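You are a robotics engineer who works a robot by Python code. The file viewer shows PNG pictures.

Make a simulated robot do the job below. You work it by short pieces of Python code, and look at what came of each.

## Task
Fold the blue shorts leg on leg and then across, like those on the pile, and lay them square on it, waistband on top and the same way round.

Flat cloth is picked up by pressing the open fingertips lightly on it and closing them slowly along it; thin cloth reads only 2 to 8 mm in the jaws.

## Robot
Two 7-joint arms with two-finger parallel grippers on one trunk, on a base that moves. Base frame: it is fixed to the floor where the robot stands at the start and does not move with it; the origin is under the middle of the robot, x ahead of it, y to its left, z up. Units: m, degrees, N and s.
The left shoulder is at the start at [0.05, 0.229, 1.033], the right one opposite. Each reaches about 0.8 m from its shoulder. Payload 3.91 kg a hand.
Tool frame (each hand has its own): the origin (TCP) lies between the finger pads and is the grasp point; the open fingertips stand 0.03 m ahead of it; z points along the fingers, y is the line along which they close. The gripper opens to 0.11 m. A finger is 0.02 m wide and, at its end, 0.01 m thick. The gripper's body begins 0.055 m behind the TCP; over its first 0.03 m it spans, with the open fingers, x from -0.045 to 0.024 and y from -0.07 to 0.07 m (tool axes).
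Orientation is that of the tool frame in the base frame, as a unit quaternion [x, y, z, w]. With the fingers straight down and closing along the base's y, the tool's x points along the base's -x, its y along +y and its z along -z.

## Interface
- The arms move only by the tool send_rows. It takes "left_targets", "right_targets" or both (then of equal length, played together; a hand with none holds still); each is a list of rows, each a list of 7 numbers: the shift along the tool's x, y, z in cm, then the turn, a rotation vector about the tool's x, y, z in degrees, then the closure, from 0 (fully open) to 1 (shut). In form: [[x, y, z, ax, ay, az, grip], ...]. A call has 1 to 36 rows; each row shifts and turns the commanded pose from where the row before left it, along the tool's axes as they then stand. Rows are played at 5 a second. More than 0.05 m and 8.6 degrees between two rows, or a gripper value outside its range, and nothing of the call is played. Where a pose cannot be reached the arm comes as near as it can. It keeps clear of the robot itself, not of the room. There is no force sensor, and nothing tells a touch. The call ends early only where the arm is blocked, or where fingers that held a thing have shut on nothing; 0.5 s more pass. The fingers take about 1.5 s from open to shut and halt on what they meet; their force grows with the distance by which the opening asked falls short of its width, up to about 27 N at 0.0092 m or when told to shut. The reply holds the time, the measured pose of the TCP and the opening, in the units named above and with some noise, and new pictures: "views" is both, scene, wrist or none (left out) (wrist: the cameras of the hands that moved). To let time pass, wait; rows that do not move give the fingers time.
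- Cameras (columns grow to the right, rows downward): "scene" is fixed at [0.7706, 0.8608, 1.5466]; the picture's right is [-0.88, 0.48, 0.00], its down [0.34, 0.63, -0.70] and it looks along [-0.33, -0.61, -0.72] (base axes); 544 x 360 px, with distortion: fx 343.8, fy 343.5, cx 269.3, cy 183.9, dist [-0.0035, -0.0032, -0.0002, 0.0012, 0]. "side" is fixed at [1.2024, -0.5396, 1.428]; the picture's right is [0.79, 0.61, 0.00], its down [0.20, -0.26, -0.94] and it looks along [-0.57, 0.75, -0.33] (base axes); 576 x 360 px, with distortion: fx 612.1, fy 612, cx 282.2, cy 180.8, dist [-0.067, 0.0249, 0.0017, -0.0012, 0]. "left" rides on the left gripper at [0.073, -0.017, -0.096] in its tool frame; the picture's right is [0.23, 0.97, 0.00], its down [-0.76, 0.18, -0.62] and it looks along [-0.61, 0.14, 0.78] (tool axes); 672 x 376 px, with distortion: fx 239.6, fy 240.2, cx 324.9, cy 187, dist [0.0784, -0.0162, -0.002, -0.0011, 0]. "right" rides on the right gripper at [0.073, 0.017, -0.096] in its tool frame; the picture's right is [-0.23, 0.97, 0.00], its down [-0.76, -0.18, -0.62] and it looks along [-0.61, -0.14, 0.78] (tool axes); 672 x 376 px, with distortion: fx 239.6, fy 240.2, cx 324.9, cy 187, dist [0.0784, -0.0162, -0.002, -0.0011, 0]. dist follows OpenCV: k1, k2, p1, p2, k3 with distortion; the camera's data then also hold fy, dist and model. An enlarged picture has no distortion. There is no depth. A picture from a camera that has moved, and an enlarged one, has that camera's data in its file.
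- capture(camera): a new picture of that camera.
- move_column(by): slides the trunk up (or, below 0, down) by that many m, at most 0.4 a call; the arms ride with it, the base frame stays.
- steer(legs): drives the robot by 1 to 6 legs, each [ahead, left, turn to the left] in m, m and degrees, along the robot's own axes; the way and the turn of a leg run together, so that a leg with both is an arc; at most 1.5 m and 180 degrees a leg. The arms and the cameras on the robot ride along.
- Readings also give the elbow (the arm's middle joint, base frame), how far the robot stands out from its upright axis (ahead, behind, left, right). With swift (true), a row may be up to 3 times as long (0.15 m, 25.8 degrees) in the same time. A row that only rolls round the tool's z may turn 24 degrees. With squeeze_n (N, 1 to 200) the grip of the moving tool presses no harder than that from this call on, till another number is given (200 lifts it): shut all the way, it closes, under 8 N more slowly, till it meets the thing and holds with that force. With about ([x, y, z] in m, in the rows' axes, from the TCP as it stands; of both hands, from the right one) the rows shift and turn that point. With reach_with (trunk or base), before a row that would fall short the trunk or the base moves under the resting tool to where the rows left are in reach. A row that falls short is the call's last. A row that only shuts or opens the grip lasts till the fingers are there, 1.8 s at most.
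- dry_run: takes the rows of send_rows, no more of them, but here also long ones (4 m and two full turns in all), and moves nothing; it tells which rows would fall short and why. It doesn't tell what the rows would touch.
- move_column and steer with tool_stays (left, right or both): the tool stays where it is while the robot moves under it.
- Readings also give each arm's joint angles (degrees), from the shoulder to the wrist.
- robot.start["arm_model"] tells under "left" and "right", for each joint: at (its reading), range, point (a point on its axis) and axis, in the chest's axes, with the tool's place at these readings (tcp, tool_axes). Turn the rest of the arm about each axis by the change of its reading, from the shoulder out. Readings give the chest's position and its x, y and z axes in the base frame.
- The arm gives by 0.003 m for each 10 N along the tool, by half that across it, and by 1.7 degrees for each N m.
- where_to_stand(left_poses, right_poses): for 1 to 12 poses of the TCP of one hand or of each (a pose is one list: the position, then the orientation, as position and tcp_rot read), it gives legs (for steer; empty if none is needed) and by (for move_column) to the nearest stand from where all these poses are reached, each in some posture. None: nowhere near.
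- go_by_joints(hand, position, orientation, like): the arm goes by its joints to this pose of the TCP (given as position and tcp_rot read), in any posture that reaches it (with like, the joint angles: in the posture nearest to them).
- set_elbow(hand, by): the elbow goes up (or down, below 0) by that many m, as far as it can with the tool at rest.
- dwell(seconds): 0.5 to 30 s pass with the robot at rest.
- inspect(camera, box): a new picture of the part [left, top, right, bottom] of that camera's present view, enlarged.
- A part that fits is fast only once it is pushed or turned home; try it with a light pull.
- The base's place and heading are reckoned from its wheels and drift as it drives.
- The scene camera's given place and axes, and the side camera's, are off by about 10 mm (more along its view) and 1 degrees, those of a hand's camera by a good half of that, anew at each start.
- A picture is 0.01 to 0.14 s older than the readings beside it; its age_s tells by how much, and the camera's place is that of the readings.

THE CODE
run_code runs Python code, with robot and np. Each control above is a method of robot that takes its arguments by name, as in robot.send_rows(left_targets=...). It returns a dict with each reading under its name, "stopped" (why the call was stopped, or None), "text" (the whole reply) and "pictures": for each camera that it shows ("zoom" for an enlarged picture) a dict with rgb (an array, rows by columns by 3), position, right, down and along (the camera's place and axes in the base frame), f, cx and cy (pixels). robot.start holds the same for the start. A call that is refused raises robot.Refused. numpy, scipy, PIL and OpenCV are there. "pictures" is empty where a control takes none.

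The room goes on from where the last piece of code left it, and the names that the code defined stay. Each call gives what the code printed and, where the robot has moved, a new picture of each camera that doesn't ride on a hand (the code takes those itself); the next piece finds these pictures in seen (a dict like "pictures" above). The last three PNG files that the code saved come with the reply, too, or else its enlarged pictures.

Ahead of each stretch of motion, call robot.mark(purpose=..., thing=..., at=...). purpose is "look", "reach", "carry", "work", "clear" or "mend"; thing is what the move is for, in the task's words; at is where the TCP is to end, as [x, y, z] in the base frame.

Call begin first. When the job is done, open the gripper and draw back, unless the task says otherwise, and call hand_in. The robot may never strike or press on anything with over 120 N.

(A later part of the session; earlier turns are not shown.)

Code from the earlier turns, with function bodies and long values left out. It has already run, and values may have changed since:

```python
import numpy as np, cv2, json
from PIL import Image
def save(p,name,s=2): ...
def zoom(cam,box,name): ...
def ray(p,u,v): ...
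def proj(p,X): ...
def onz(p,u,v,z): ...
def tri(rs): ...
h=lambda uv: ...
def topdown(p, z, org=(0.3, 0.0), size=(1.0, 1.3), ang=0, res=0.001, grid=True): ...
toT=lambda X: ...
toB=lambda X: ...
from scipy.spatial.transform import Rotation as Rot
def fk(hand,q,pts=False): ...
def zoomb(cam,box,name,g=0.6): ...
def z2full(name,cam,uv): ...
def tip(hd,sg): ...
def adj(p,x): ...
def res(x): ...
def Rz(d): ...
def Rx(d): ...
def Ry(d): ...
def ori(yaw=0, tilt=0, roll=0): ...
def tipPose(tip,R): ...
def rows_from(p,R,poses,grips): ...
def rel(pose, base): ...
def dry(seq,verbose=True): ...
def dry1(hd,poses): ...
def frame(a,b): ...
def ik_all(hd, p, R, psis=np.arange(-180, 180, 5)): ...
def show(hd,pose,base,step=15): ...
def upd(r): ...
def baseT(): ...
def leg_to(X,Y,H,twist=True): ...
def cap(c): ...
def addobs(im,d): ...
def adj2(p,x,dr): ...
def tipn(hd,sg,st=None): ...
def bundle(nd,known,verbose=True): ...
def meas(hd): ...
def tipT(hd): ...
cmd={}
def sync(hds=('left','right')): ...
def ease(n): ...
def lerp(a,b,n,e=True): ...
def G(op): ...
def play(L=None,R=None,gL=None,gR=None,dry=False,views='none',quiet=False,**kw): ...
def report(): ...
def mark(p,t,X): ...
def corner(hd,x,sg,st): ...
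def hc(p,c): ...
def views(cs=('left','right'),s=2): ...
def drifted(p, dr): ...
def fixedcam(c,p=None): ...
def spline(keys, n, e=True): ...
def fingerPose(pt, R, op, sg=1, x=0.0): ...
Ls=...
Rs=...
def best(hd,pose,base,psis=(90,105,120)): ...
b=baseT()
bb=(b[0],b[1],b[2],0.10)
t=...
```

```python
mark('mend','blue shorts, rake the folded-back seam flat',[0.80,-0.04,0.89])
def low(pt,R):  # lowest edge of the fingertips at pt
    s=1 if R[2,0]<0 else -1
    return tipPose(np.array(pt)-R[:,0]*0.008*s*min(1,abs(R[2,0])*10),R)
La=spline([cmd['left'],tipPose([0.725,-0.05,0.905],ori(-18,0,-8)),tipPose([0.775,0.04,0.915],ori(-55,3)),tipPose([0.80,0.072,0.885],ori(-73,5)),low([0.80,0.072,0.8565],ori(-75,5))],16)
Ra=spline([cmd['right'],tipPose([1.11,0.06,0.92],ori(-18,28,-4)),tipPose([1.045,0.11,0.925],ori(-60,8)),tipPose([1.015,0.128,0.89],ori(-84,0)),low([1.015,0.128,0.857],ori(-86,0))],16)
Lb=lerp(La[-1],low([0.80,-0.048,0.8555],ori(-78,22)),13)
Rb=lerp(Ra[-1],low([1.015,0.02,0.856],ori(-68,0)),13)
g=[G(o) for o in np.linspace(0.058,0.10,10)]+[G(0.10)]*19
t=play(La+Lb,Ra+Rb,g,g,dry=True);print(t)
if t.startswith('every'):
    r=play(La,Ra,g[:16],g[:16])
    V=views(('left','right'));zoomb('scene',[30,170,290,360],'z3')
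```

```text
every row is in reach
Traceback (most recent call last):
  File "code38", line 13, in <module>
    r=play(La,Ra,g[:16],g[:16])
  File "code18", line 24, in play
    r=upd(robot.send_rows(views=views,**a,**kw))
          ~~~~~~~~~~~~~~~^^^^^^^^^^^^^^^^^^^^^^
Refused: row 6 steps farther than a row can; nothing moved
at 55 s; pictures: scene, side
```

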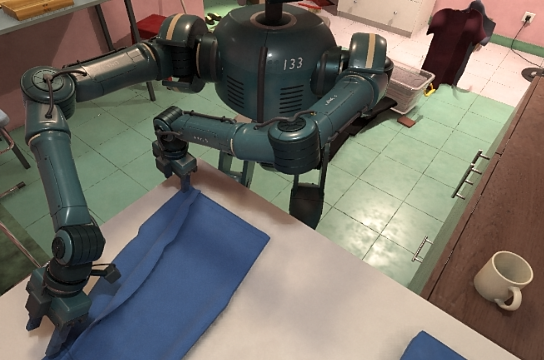

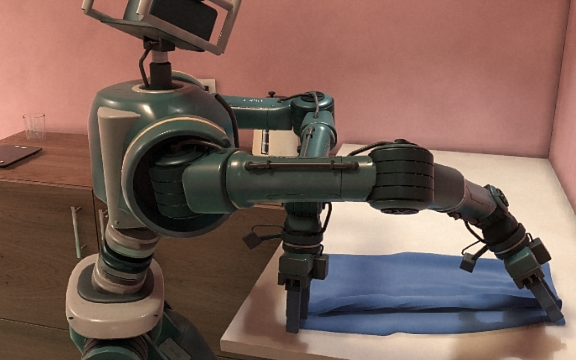

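```python
def timed(keysets,v=0.035,w=7.5,slow_end=0.0):
    N=400;dense=[[k[0]]+spline(k,N,False) for k in keysets]
    c=np.zeros(N)
    for d in dense:
        p=np.array([a for a,b in d]);Rr=Rot.from_matrix([b for a,b in d])
        c=np.maximum(c,np.maximum(np.linalg.norm(np.diff(p,axis=0),axis=1)/v,np.degrees((Rr[:-1].inv()*Rr[1:]).magnitude())/w))
    s=np.r_[0,np.cumsum(c+1e-9)];tot=s[-1]
    # speed profile: ramps at both ends
    n=int(np.ceil(tot))+2
    while True:
        k=np.arange(n);sp=np.minimum(1,np.minimum((k+1)/2.5,(n-k)/(3+slow_end)))
        if sp.sum()>=tot*1.04:break
        n+=1
    ts=np.cumsum(sp)/sp.sum()*tot
    idx=np.clip(np.searchsorted(s,ts-1e-9),1,N)
    return [[d[i] for i in idx] for d in dense]
kL=[cmd['left'],tipPose([0.725,-0.05,0.905],ori(-18,0,-8)),tipPose([0.775,0.04,0.915],ori(-55,3)),tipPose([0.80,0.072,0.885],ori(-73,5)),low([0.80,0.072,0.8565],ori(-75,5))]
kR=[cmd['right'],tipPose([1.11,0.06,0.92],ori(-18,28,-4)),tipPose([1.045,0.11,0.925],ori(-60,8)),tipPose([1.015,0.128,0.89],ori(-84,0)),low([1.015,0.128,0.857],ori(-86,0))]
La,Ra=timed([kL,kR],v=0.025);print(len(La))
g=[G(o) for o in np.minimum(0.10,np.linspace(0.058,0.125,len(La)))]
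r=play(La,Ra,g,g)
V=views(('left','right'));zoomb('scene',[30,170,290,360],'z3')
```

```text
17
t 58.4 base [ 0.4078  0.004  27.6   ] chest z 1.1327
left tip [0.8023 0.0645 0.8572] err mm [ 0.6 -0.8  0.1] ang 0.2 open 0.1 q [89.7, -5.0, -99.9, 84.1, 92.1, -75.3, -13.9] elbow [0.64  0.334 1.128]
right tip [1.0143 0.1278 0.8571] err mm [-0.6 -0.2  0.1] ang 0.3 open 0.1 q [91.6, 22.4, -105.3, 59.1, -80.9, 78.3, -30.8] elbow [ 0.865 -0.126  1.136]
at 58 s; pictures: scene, side, left.png, right.png, z3.png
```

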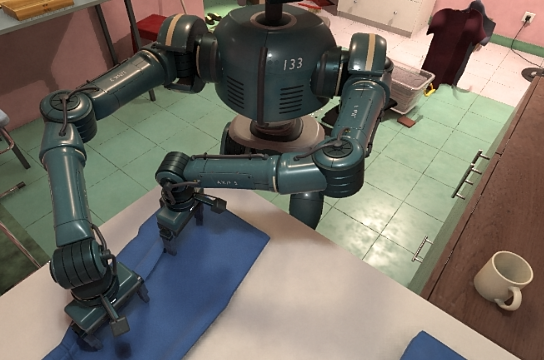

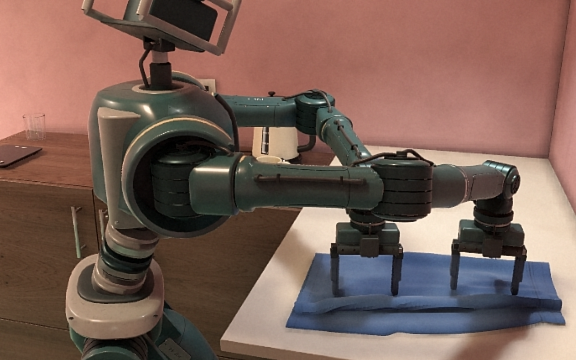

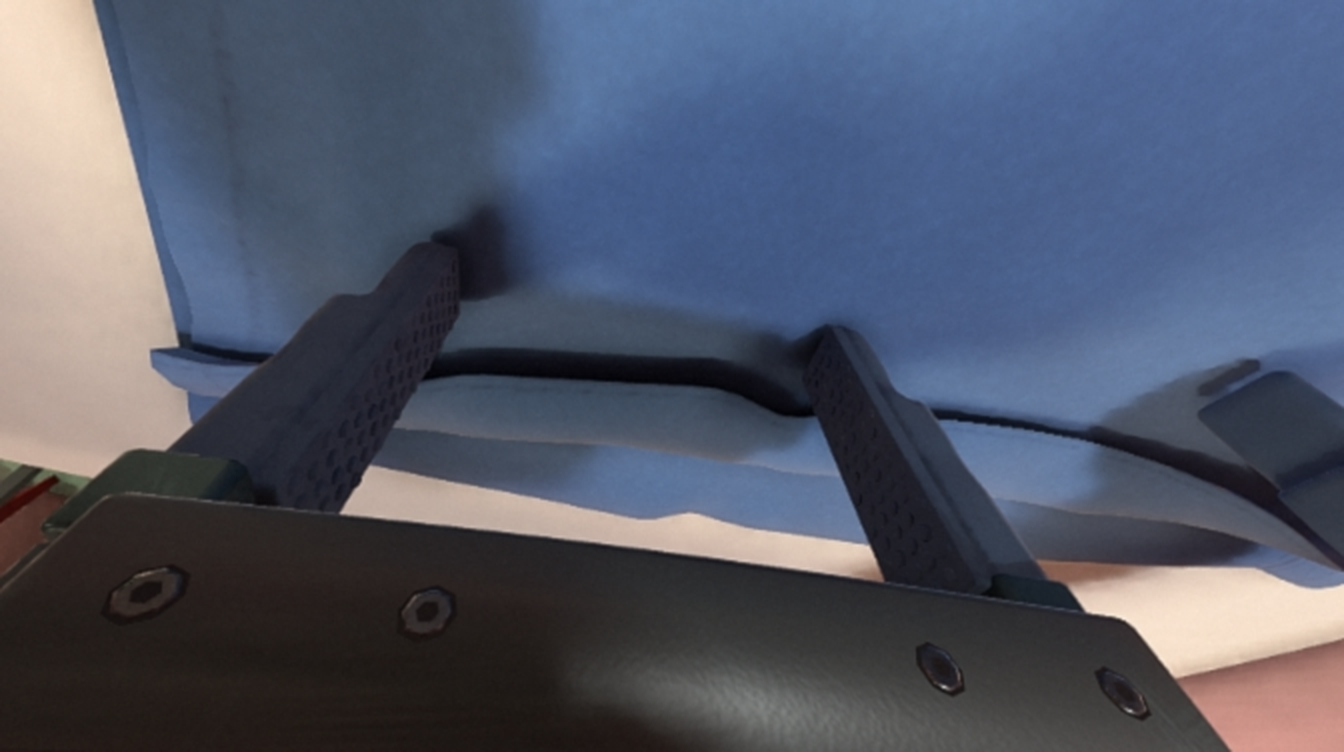

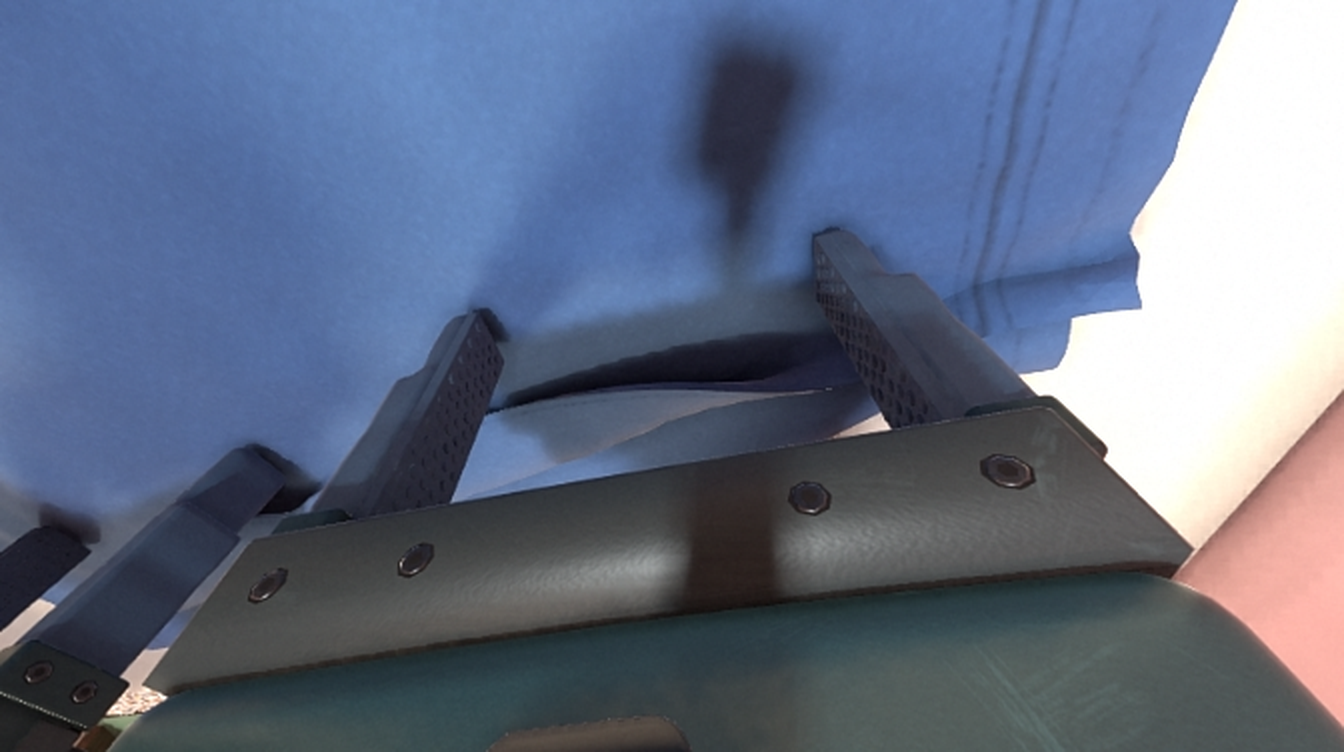

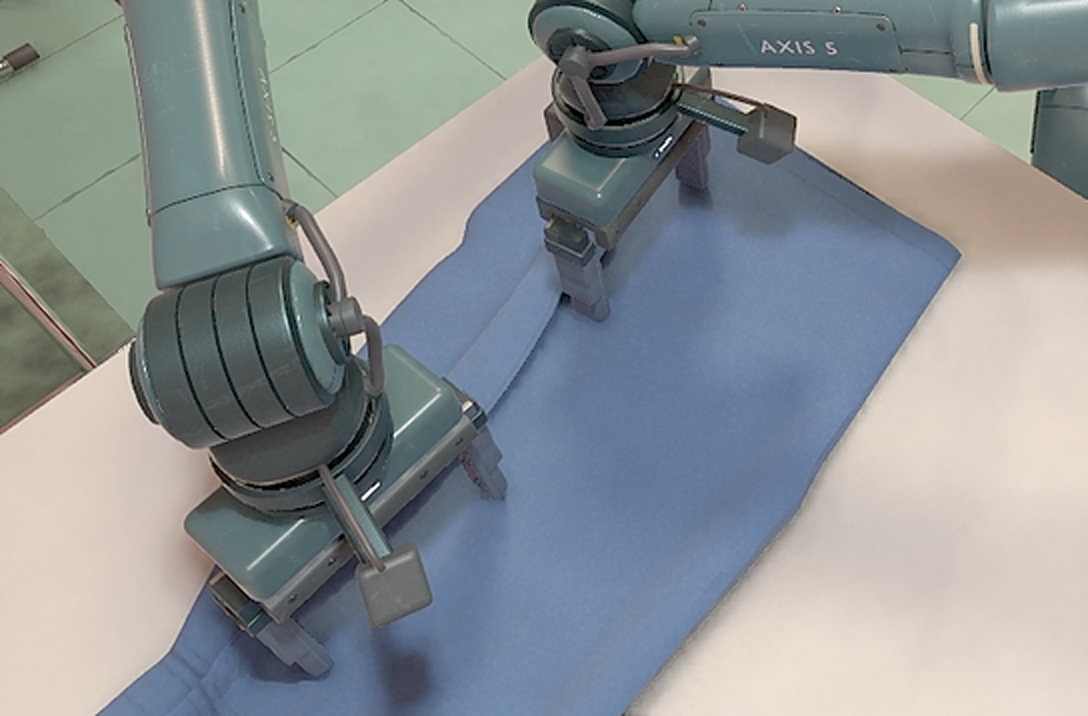

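```python
kL=[cmd['left'],low([0.797,0.03,0.855],ori(-75,5)),low([0.793,-0.008,0.8545],ori(-77,10)),low([0.79,-0.046,0.8545],ori(-79,19))]
kR=[cmd['right'],low([1.015,0.093,0.8565],ori(-80,0)),low([1.015,0.058,0.856],ori(-74,0)),low([1.015,0.022,0.856],ori(-68,0))]
Lb,Rb=timed([kL,kR],v=0.011);print(len(Lb))
t=play(Lb,Rb,dry=True);print(t)
if t.startswith('every'):
    r=play(Lb,Rb)
    V=views(('left','right'));zoomb('scene',[30,170,290,360],'z3')
```

```text
13
every row is in reach
t 61.4 base [ 0.4078  0.004  27.6   ] chest z 1.133
left tip [ 0.7914 -0.0547  0.8577] err mm [-0.  -1.3  0.6] ang 0.2 open 0.1 q [84.3, -14.1, -97.1, 81.4, 89.1, -65.1, -11.6] elbow [0.65  0.285 1.101]
right tip [1.0151 0.0209 0.8564] err mm [ 0.1 -1.2  0.4] ang 0.2 open 0.1 q [94.4, 41.4, -107.9, 77.7, -83.3, 76.1, -49.4] elbow [ 0.863 -0.229  1.146]
at 61 s; pictures: scene, side, left.png, right.png, z3.png
```

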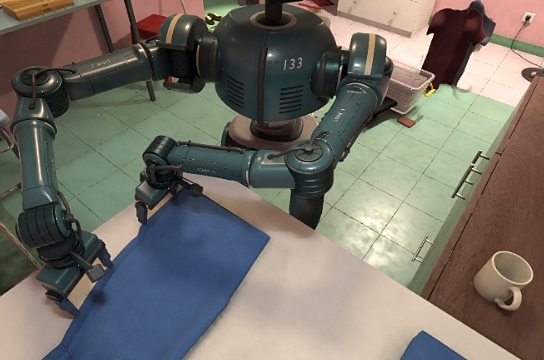

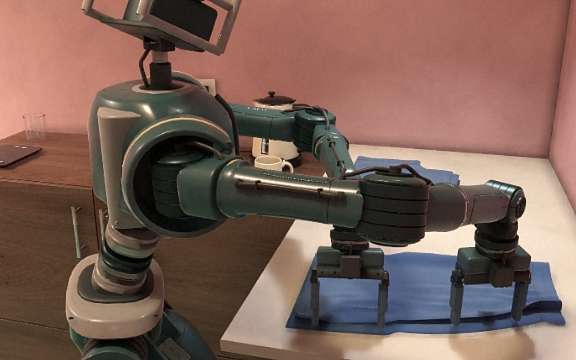

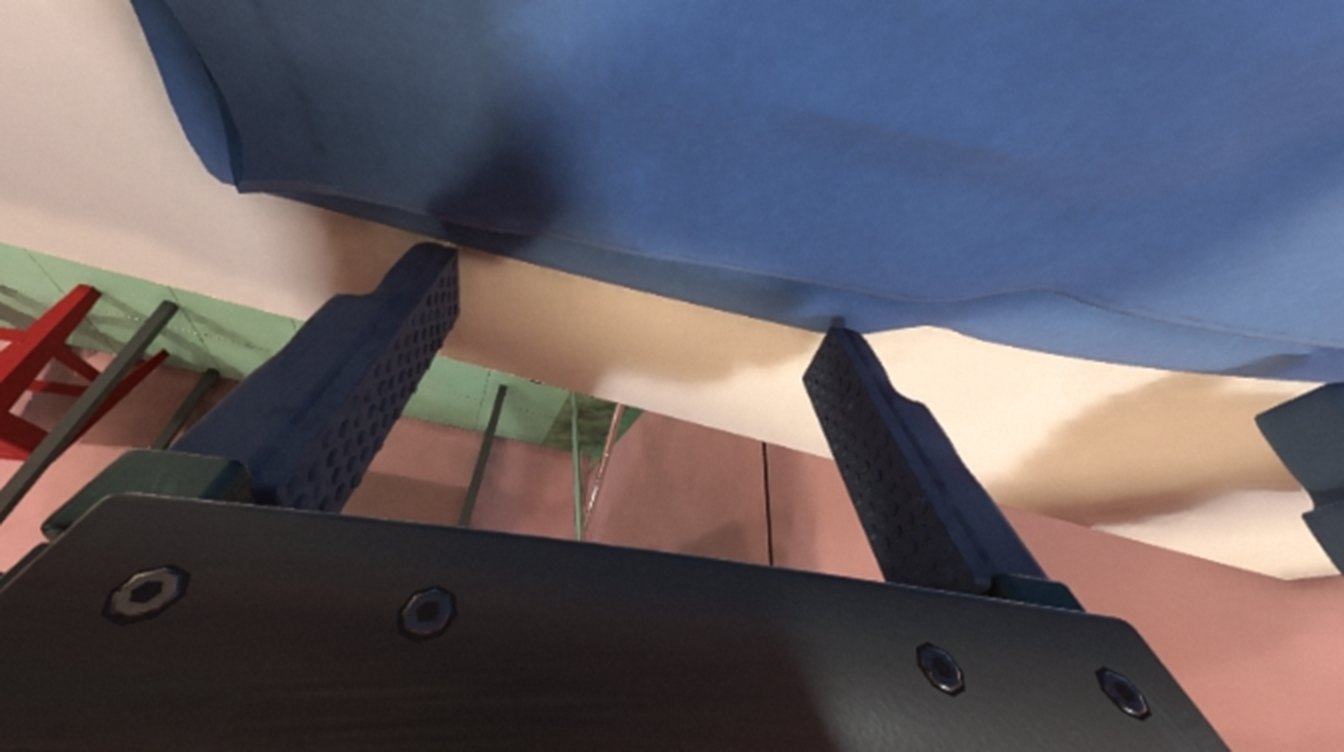

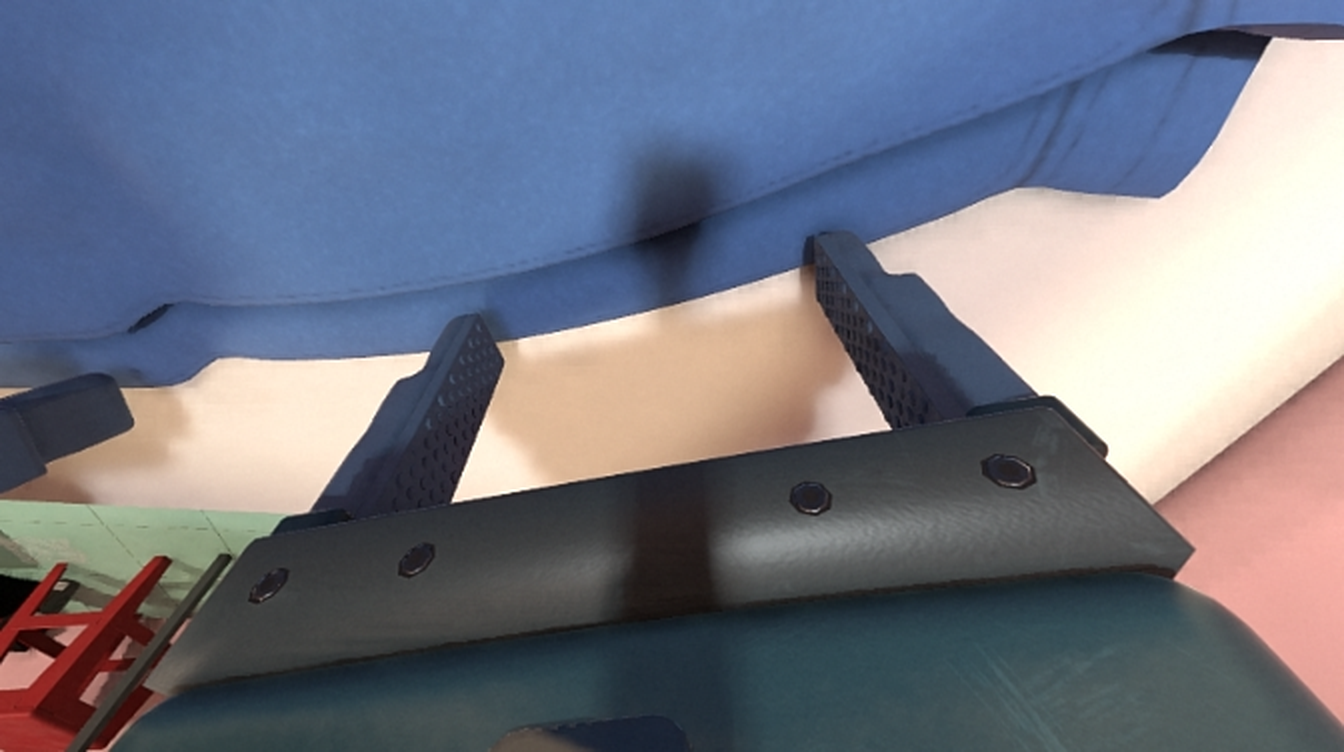

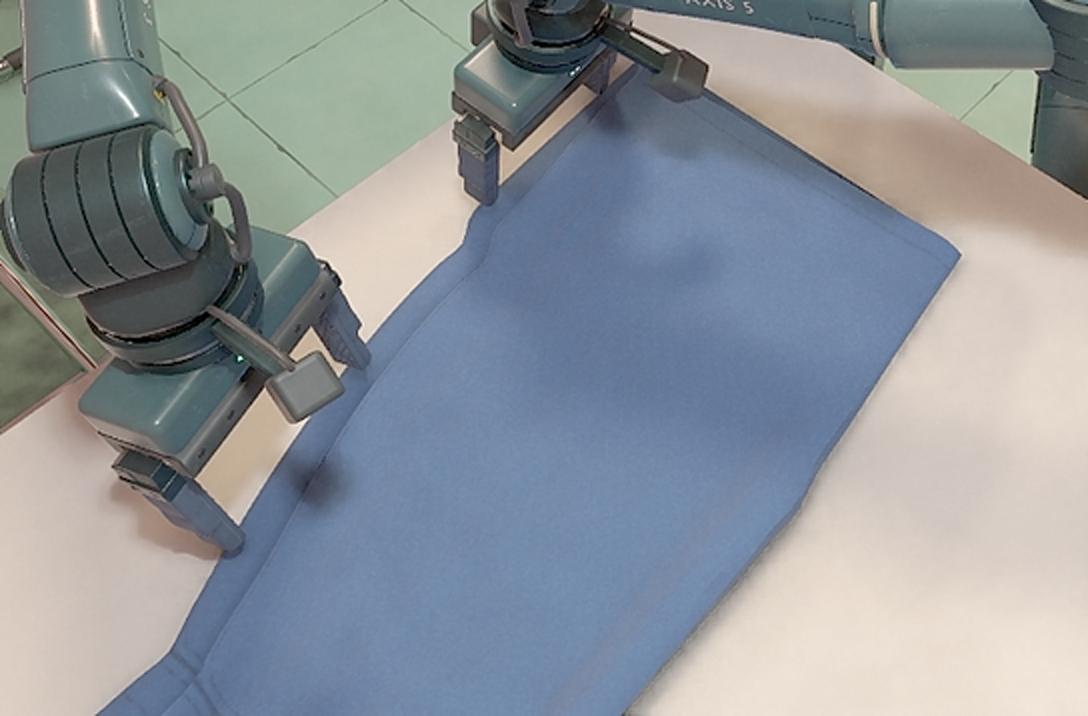

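```python
zoomb('side',[275,245,435,345],'z1');zoomb('side',[456,250,576,335],'z2')
a=topdown(fixedcam('scene'),0.85,org=(0.6,-0.15),size=(0.6,0.5),ang=22,res=0.0008)
b_=topdown(hc(V['right'],'right'),0.85,org=(0.6,-0.15),size=(0.6,0.5),ang=22,res=0.0008)
Image.fromarray(np.hstack([a,b_])).save('a.png')
```

```text
at 61 s; pictures: z1.png, z2.png, a.png
```

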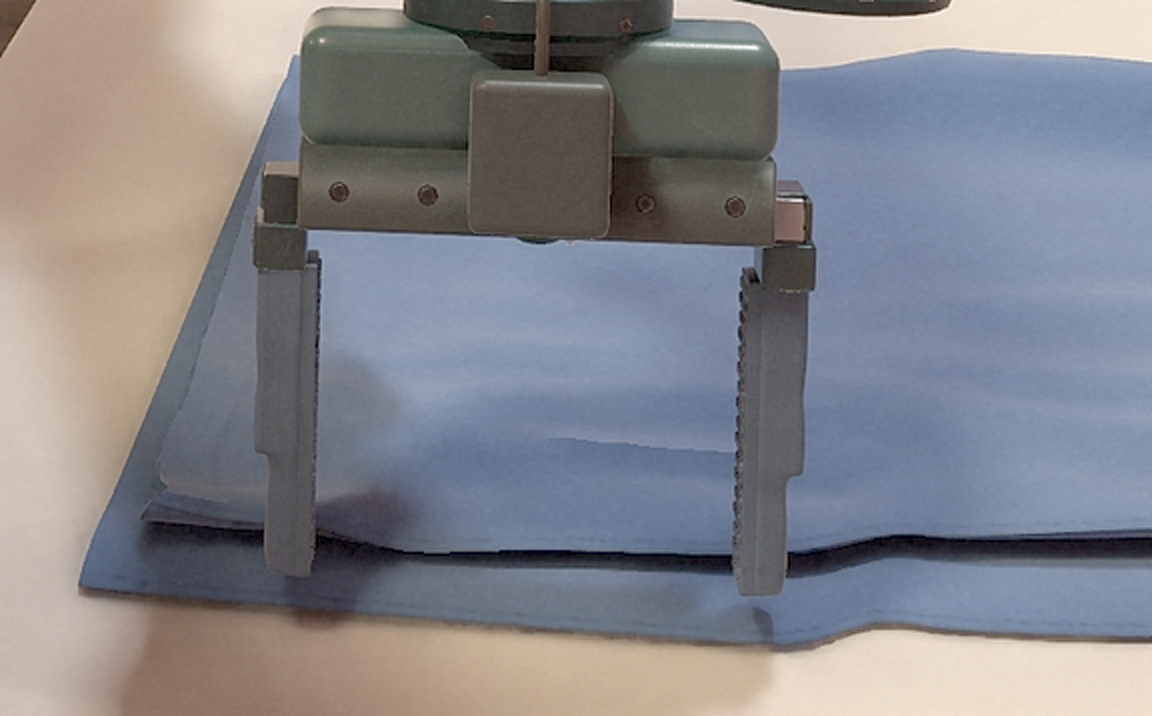

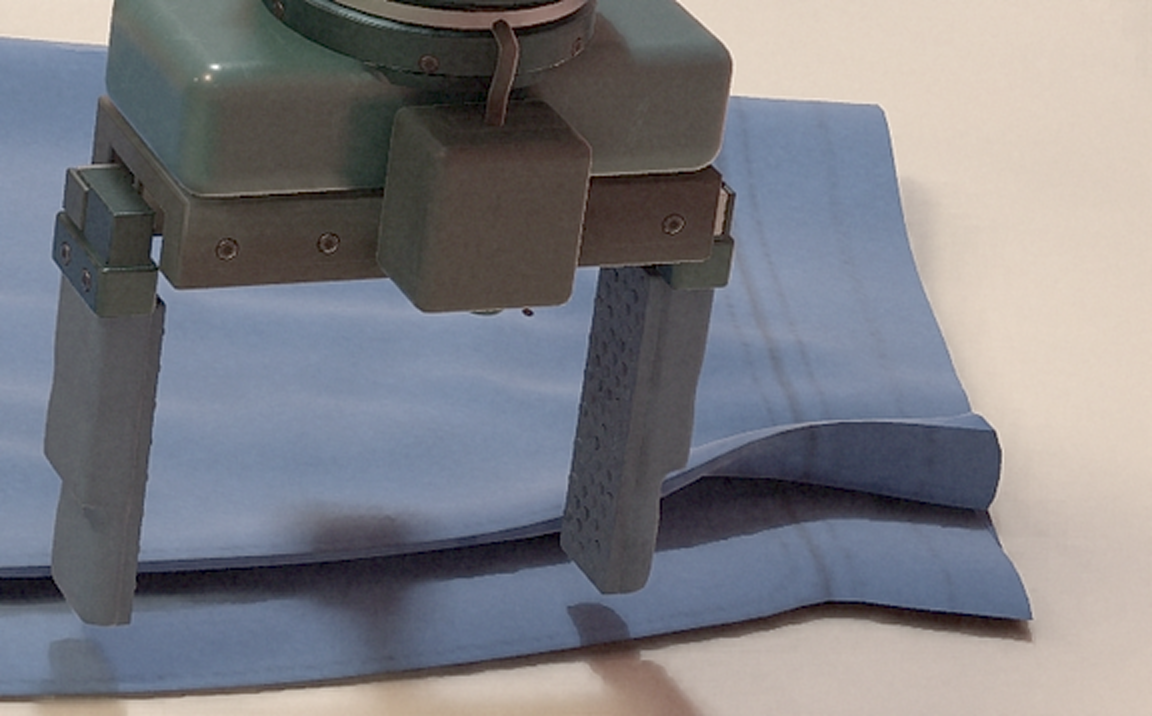

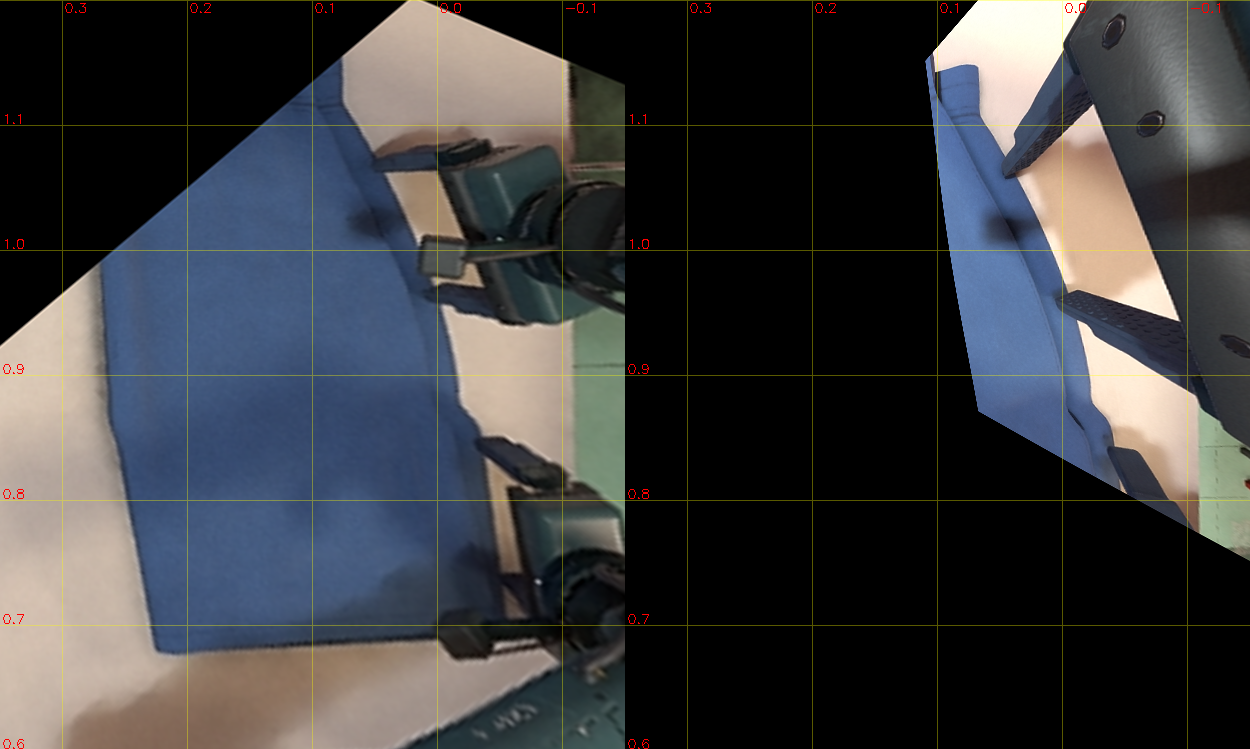

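```python
mark('mend','blue shorts, stroke the waistband corner flat',[1.125,0.085,0.88])
Rw=ori(-88,0,25);op=0.014
fp=lambda pt:fingerPose(pt,Rw,op+0.016,sg=-1)   # lowest edge: outer edge of the near finger
kR=[cmd['right'],tipPose([1.035,0.05,0.90],ori(-72,0,5)),tipPose([1.10,0.13,0.915],ori(-83,0,20)),fp([1.118,0.14,0.88]),fp([1.118,0.135,0.861])]
kL=[cmd['left'],tipPose([0.795,-0.02,0.895],ori(-80,15)),tipPose([0.83,0.12,0.915],ori(-85,5)),tipPose([0.875,0.205,0.91],ori(-88,0)),tipPose([0.893,0.225,0.895],ori(-88,0))]
La,Ra=timed([kL,kR],v=0.03);n=len(La);print(n)
gR=[G(o) for o in np.maximum(op,np.linspace(0.095,-0.02,n))];gL=[G(o) for o in np.linspace(0.10,0.07,n)]
t=play(La,Ra,gL,gR,dry=True);print(t)
if t.startswith('every'):
    r=play(La,Ra,gL,gR)
    V=views(('left','right'));zoomb('side',[456,250,576,335],'z2')
```

```text
14
every row is in reach
t 64.9 base [ 0.4078  0.004  27.6   ] chest z 1.1325
left tip [0.8938 0.2244 0.8948] err mm [ 0.9 -0.6 -0.2] ang 0.3 open 0.0688 q [91.6, 0.6, -96.8, 59.5, 94.9, -85.3, -57.1] elbow [0.628 0.361 1.139]
right tip [1.132  0.1348 0.8676] err mm [ 0.5 -0.8  0.3] ang 0.2 open 0.0152 q [90.9, 17.7, -109.0, 48.0, -98.8, 63.4, -28.1] elbow [ 0.86  -0.102  1.131]
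at 65 s; pictures: scene, side, left.png, right.png, z2.png
```

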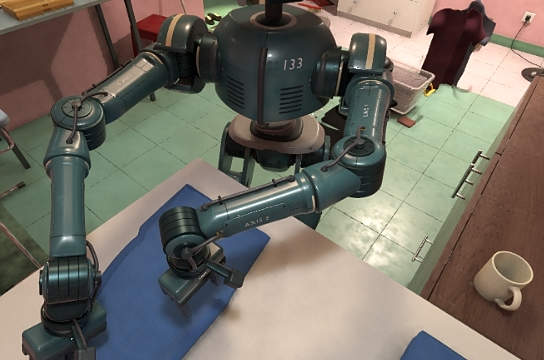

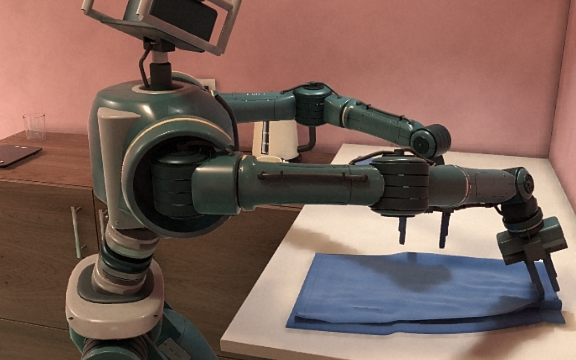

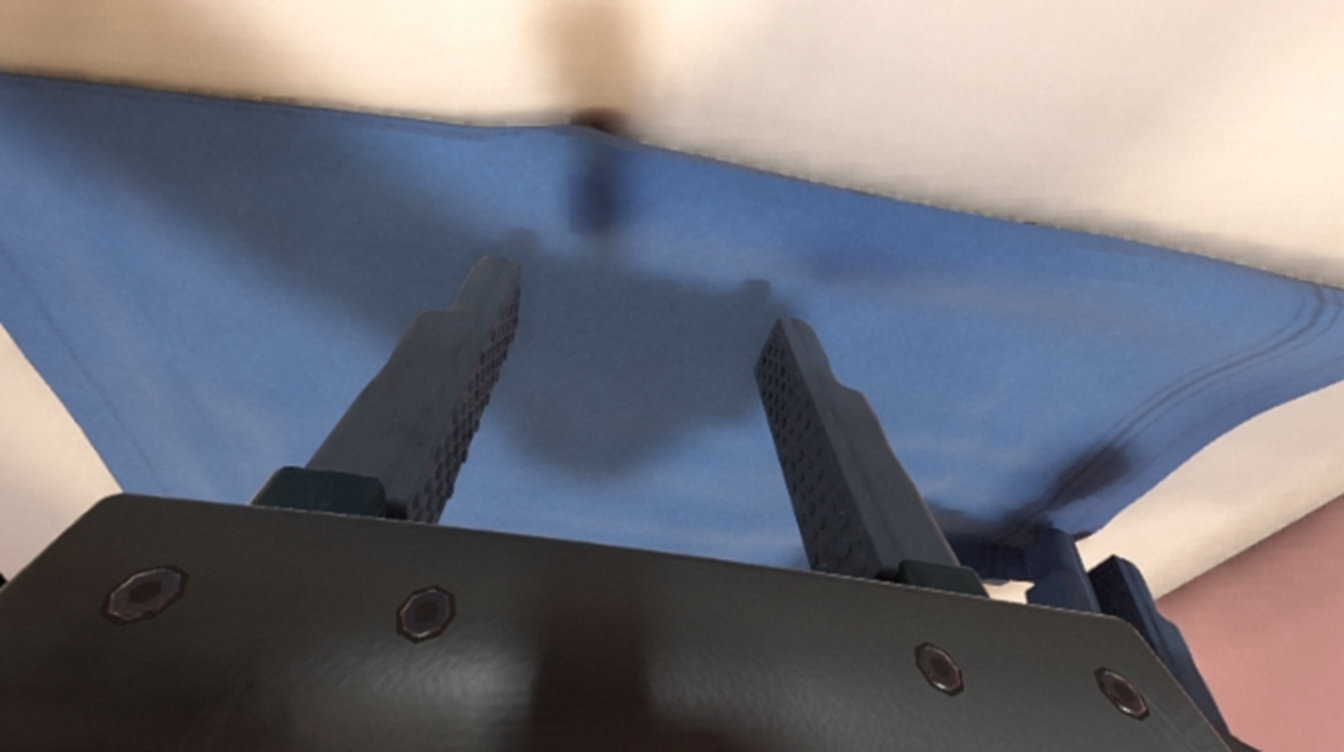

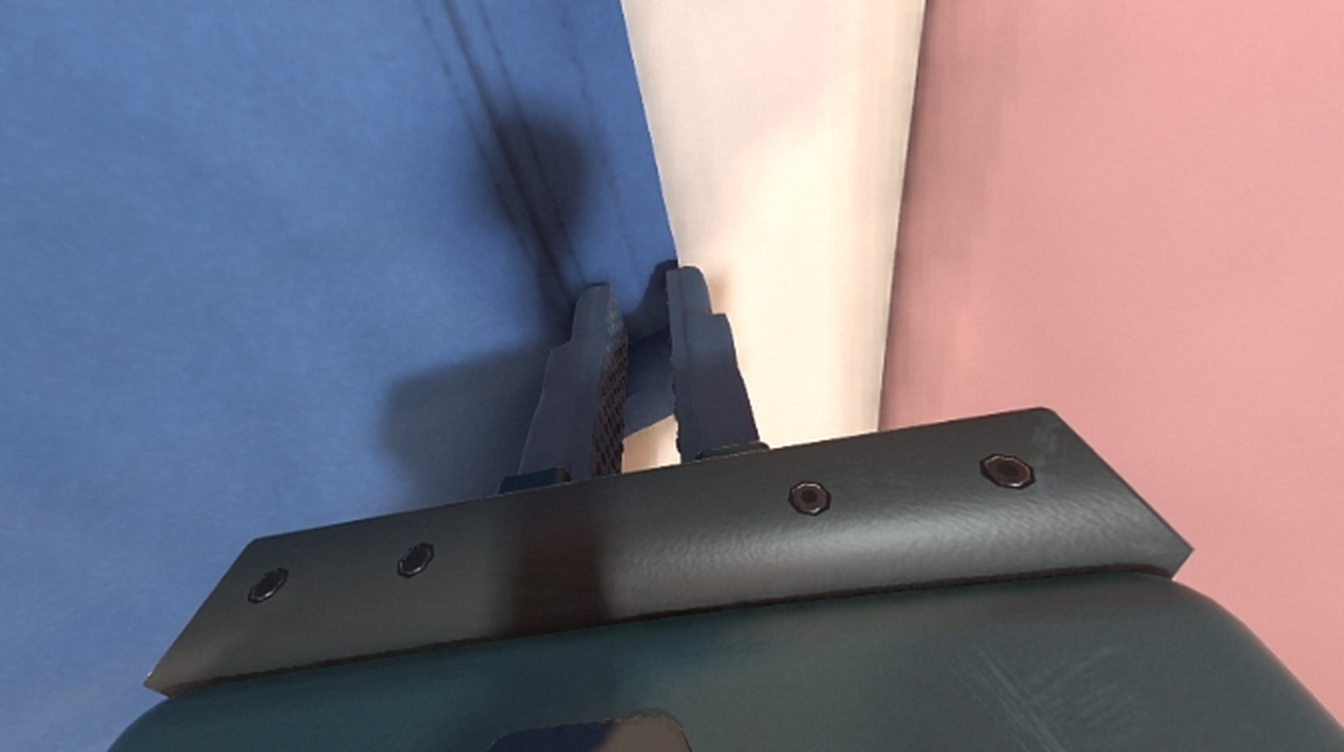

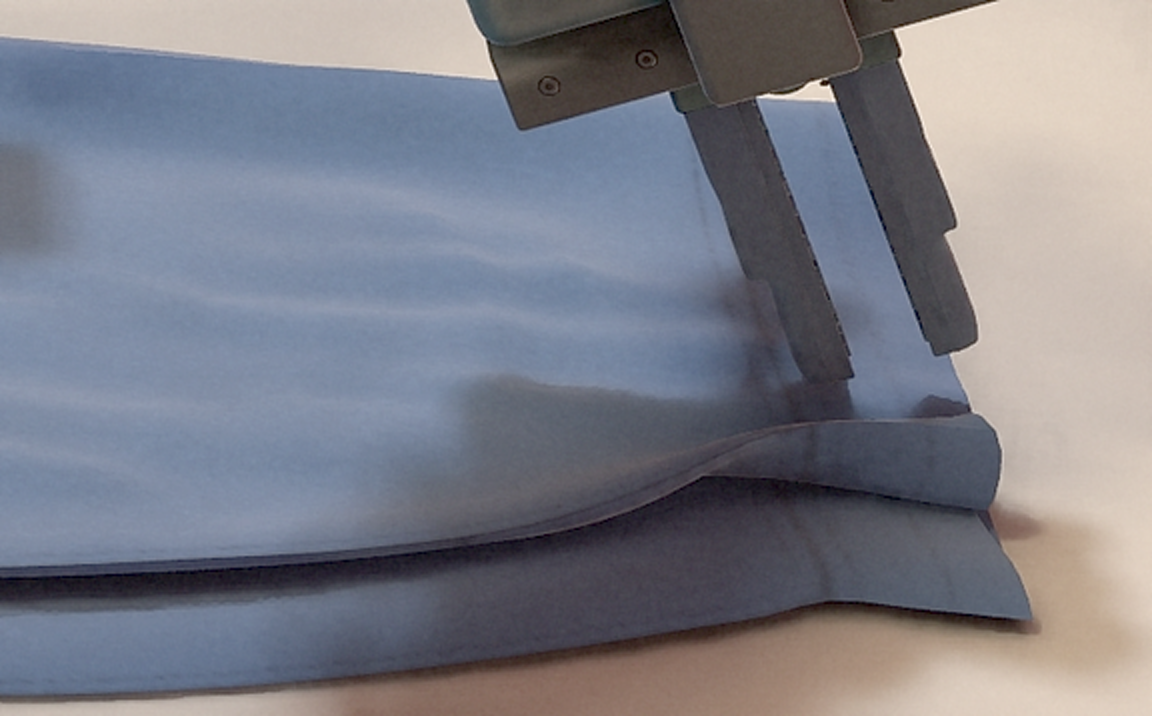

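```python
report()
mark('mend','blue shorts, stroke the waistband corner flat',[1.125,0.085,0.88])
kR=[cmd['right'],fp([1.122,0.117,0.857]),fp([1.124,0.098,0.855]),fp([1.124,0.083,0.853])]
Rb,=timed([kR],v=0.009);print(len(Rb))
r=play(None,Rb)
V=views(('right',));zoomb('side',[456,250,576,335],'z2')
```

```text
t 64.9 base [ 0.4078  0.004  27.6   ] chest z 1.1325
left tip [0.8938 0.2244 0.8948] err mm [ 0.9 -0.6 -0.2] ang 0.3 open 0.0688 q [91.6, 0.6, -96.8, 59.5, 94.9, -85.3, -57.1] elbow [0.628 0.361 1.139]
right tip [1.132  0.1348 0.8676] err mm [ 0.5 -0.8  0.3] ang 0.2 open 0.0152 q [90.9, 17.7, -109.0, 48.0, -98.8, 63.4, -28.1] elbow [ 0.86  -0.102  1.131]
8
t 67.0 base [ 0.4078  0.004  27.6   ] chest z 1.134
left tip [0.8938 0.2243 0.895 ] err mm [ 0.9 -0.7  0. ] ang 0.3 open 0.0688 q [91.4, 0.6, -96.6, 59.5, 94.5, -85.3, -57.0] elbow [0.628 0.361 1.139]
right tip [1.1375 0.0827 0.8589] err mm [-0.  -0.8 -0.4] ang 0.2 open 0.0124 q [92.4, 26.8, -111.9, 57.7, -99.6, 60.4, -26.7] elbow [ 0.868 -0.151  1.139]
at 67 s; pictures: scene, side, right.png, z2.png
```

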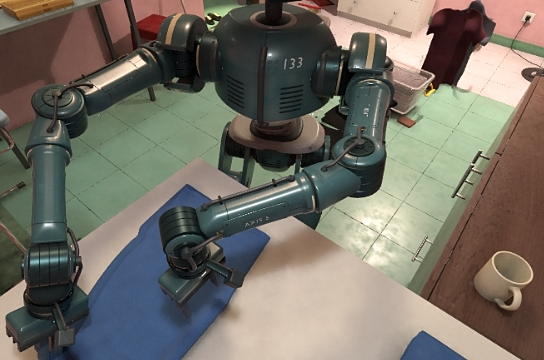

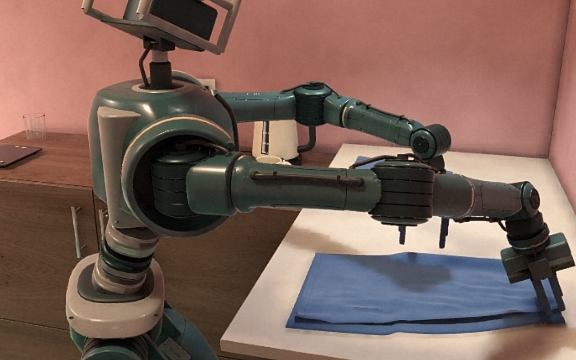

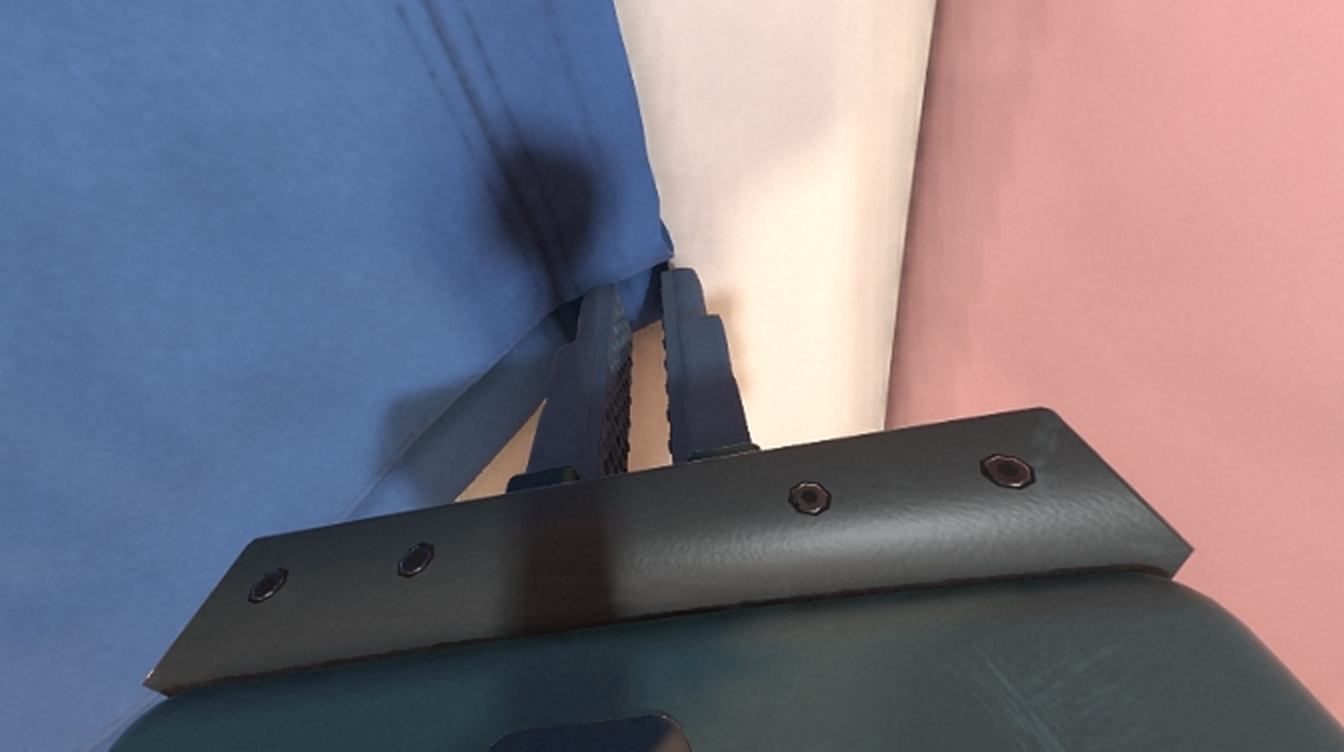

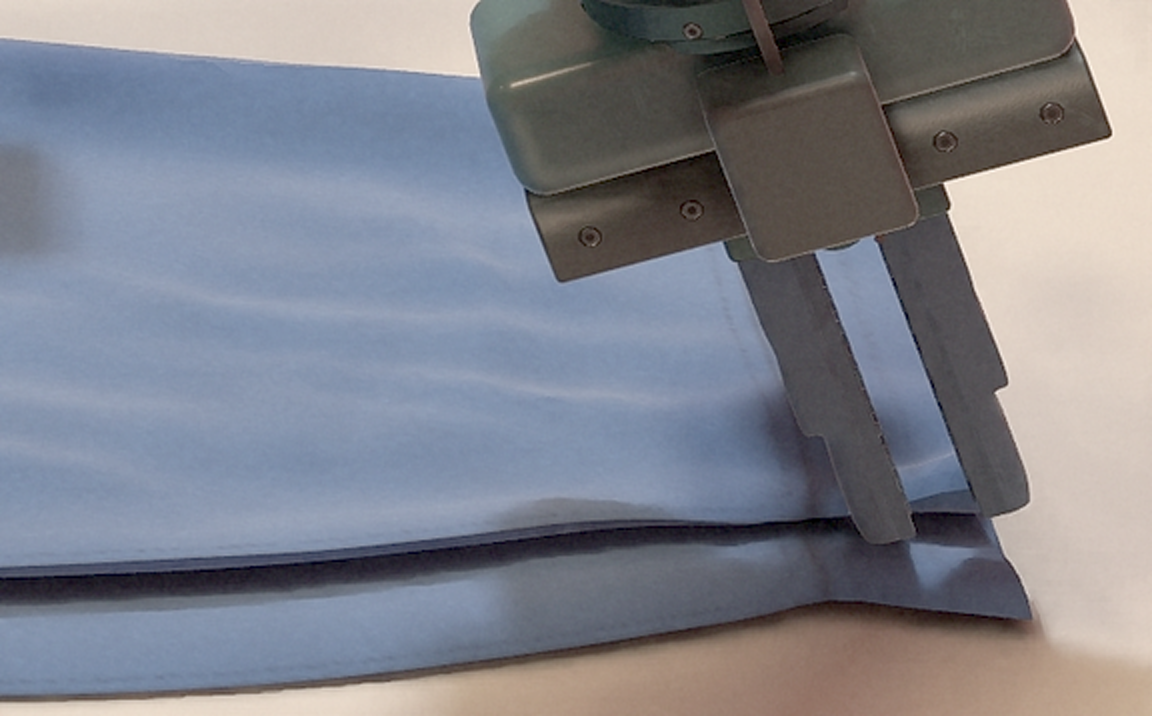

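```python
pl=hc(cap('left'),'left')
for nm,uv in [('crotch bump',(590,126)),('fold mid',(900,197)),('fold waist',(1320,285))]:print(nm,toT(onz(pl,*h(uv),0.852)))
mark('reach','blue shorts, the line of the fold across',[0.90,0.022,0.88])
kR=[cmd['right'],tipPose([1.12,0.078,0.895],ori(-88,0,22)),tipPose([1.01,0.045,0.915],ori(-88,0,10)),tipPose([0.912,0.024,0.895],ori(-88,0,1)),tipPose([0.90,0.022,0.864],ori(-88,0,0))]
l0=cmd['left']
kL=[l0,l0,l0,tipPose([0.893,0.226,0.888],ori(-88,0)),tipPose([0.893,0.226,0.866],ori(-88,0))]
La,Ra=timed([kL,kR],v=0.032,slow_end=1);n=len(La);print(n)
gR=[G(o) for o in np.minimum(0.07,np.linspace(0.016,0.10,n))]
t=play(La,Ra,G(0.07),gR,dry=True);print(t)
if t.startswith('every'):
    r=play(La,Ra,G(0.07),gR)
    V=views(('left','right'));zoomb('side',[276,210,576,350],'z2')
```

```text
crotch bump [0.869  0.2573 0.852 ]
fold mid [0.9663 0.2632 0.852 ]
fold waist [1.1149 0.271  0.852 ]
12
every row is in reach
t 69.7 base [ 0.4078  0.004  27.6   ] chest z 1.1314
left tip [0.8933 0.2251 0.8664] err mm [ 0.4 -1.   0.4] ang 0.3 open 0.0688 q [89.6, 0.3, -99.0, 59.0, 94.3, -82.3, -57.3] elbow [0.629 0.36  1.126]
right tip [0.8999 0.0216 0.8638] err mm [-0.2 -0.3 -0.2] ang 0.1 open 0.0696 q [99.7, 48.0, -111.1, 106.7, -87.9, 74.9, -7.2] elbow [ 0.853 -0.265  1.161]
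at 70 s; pictures: scene, side, left.png, right.png, z2.png
```

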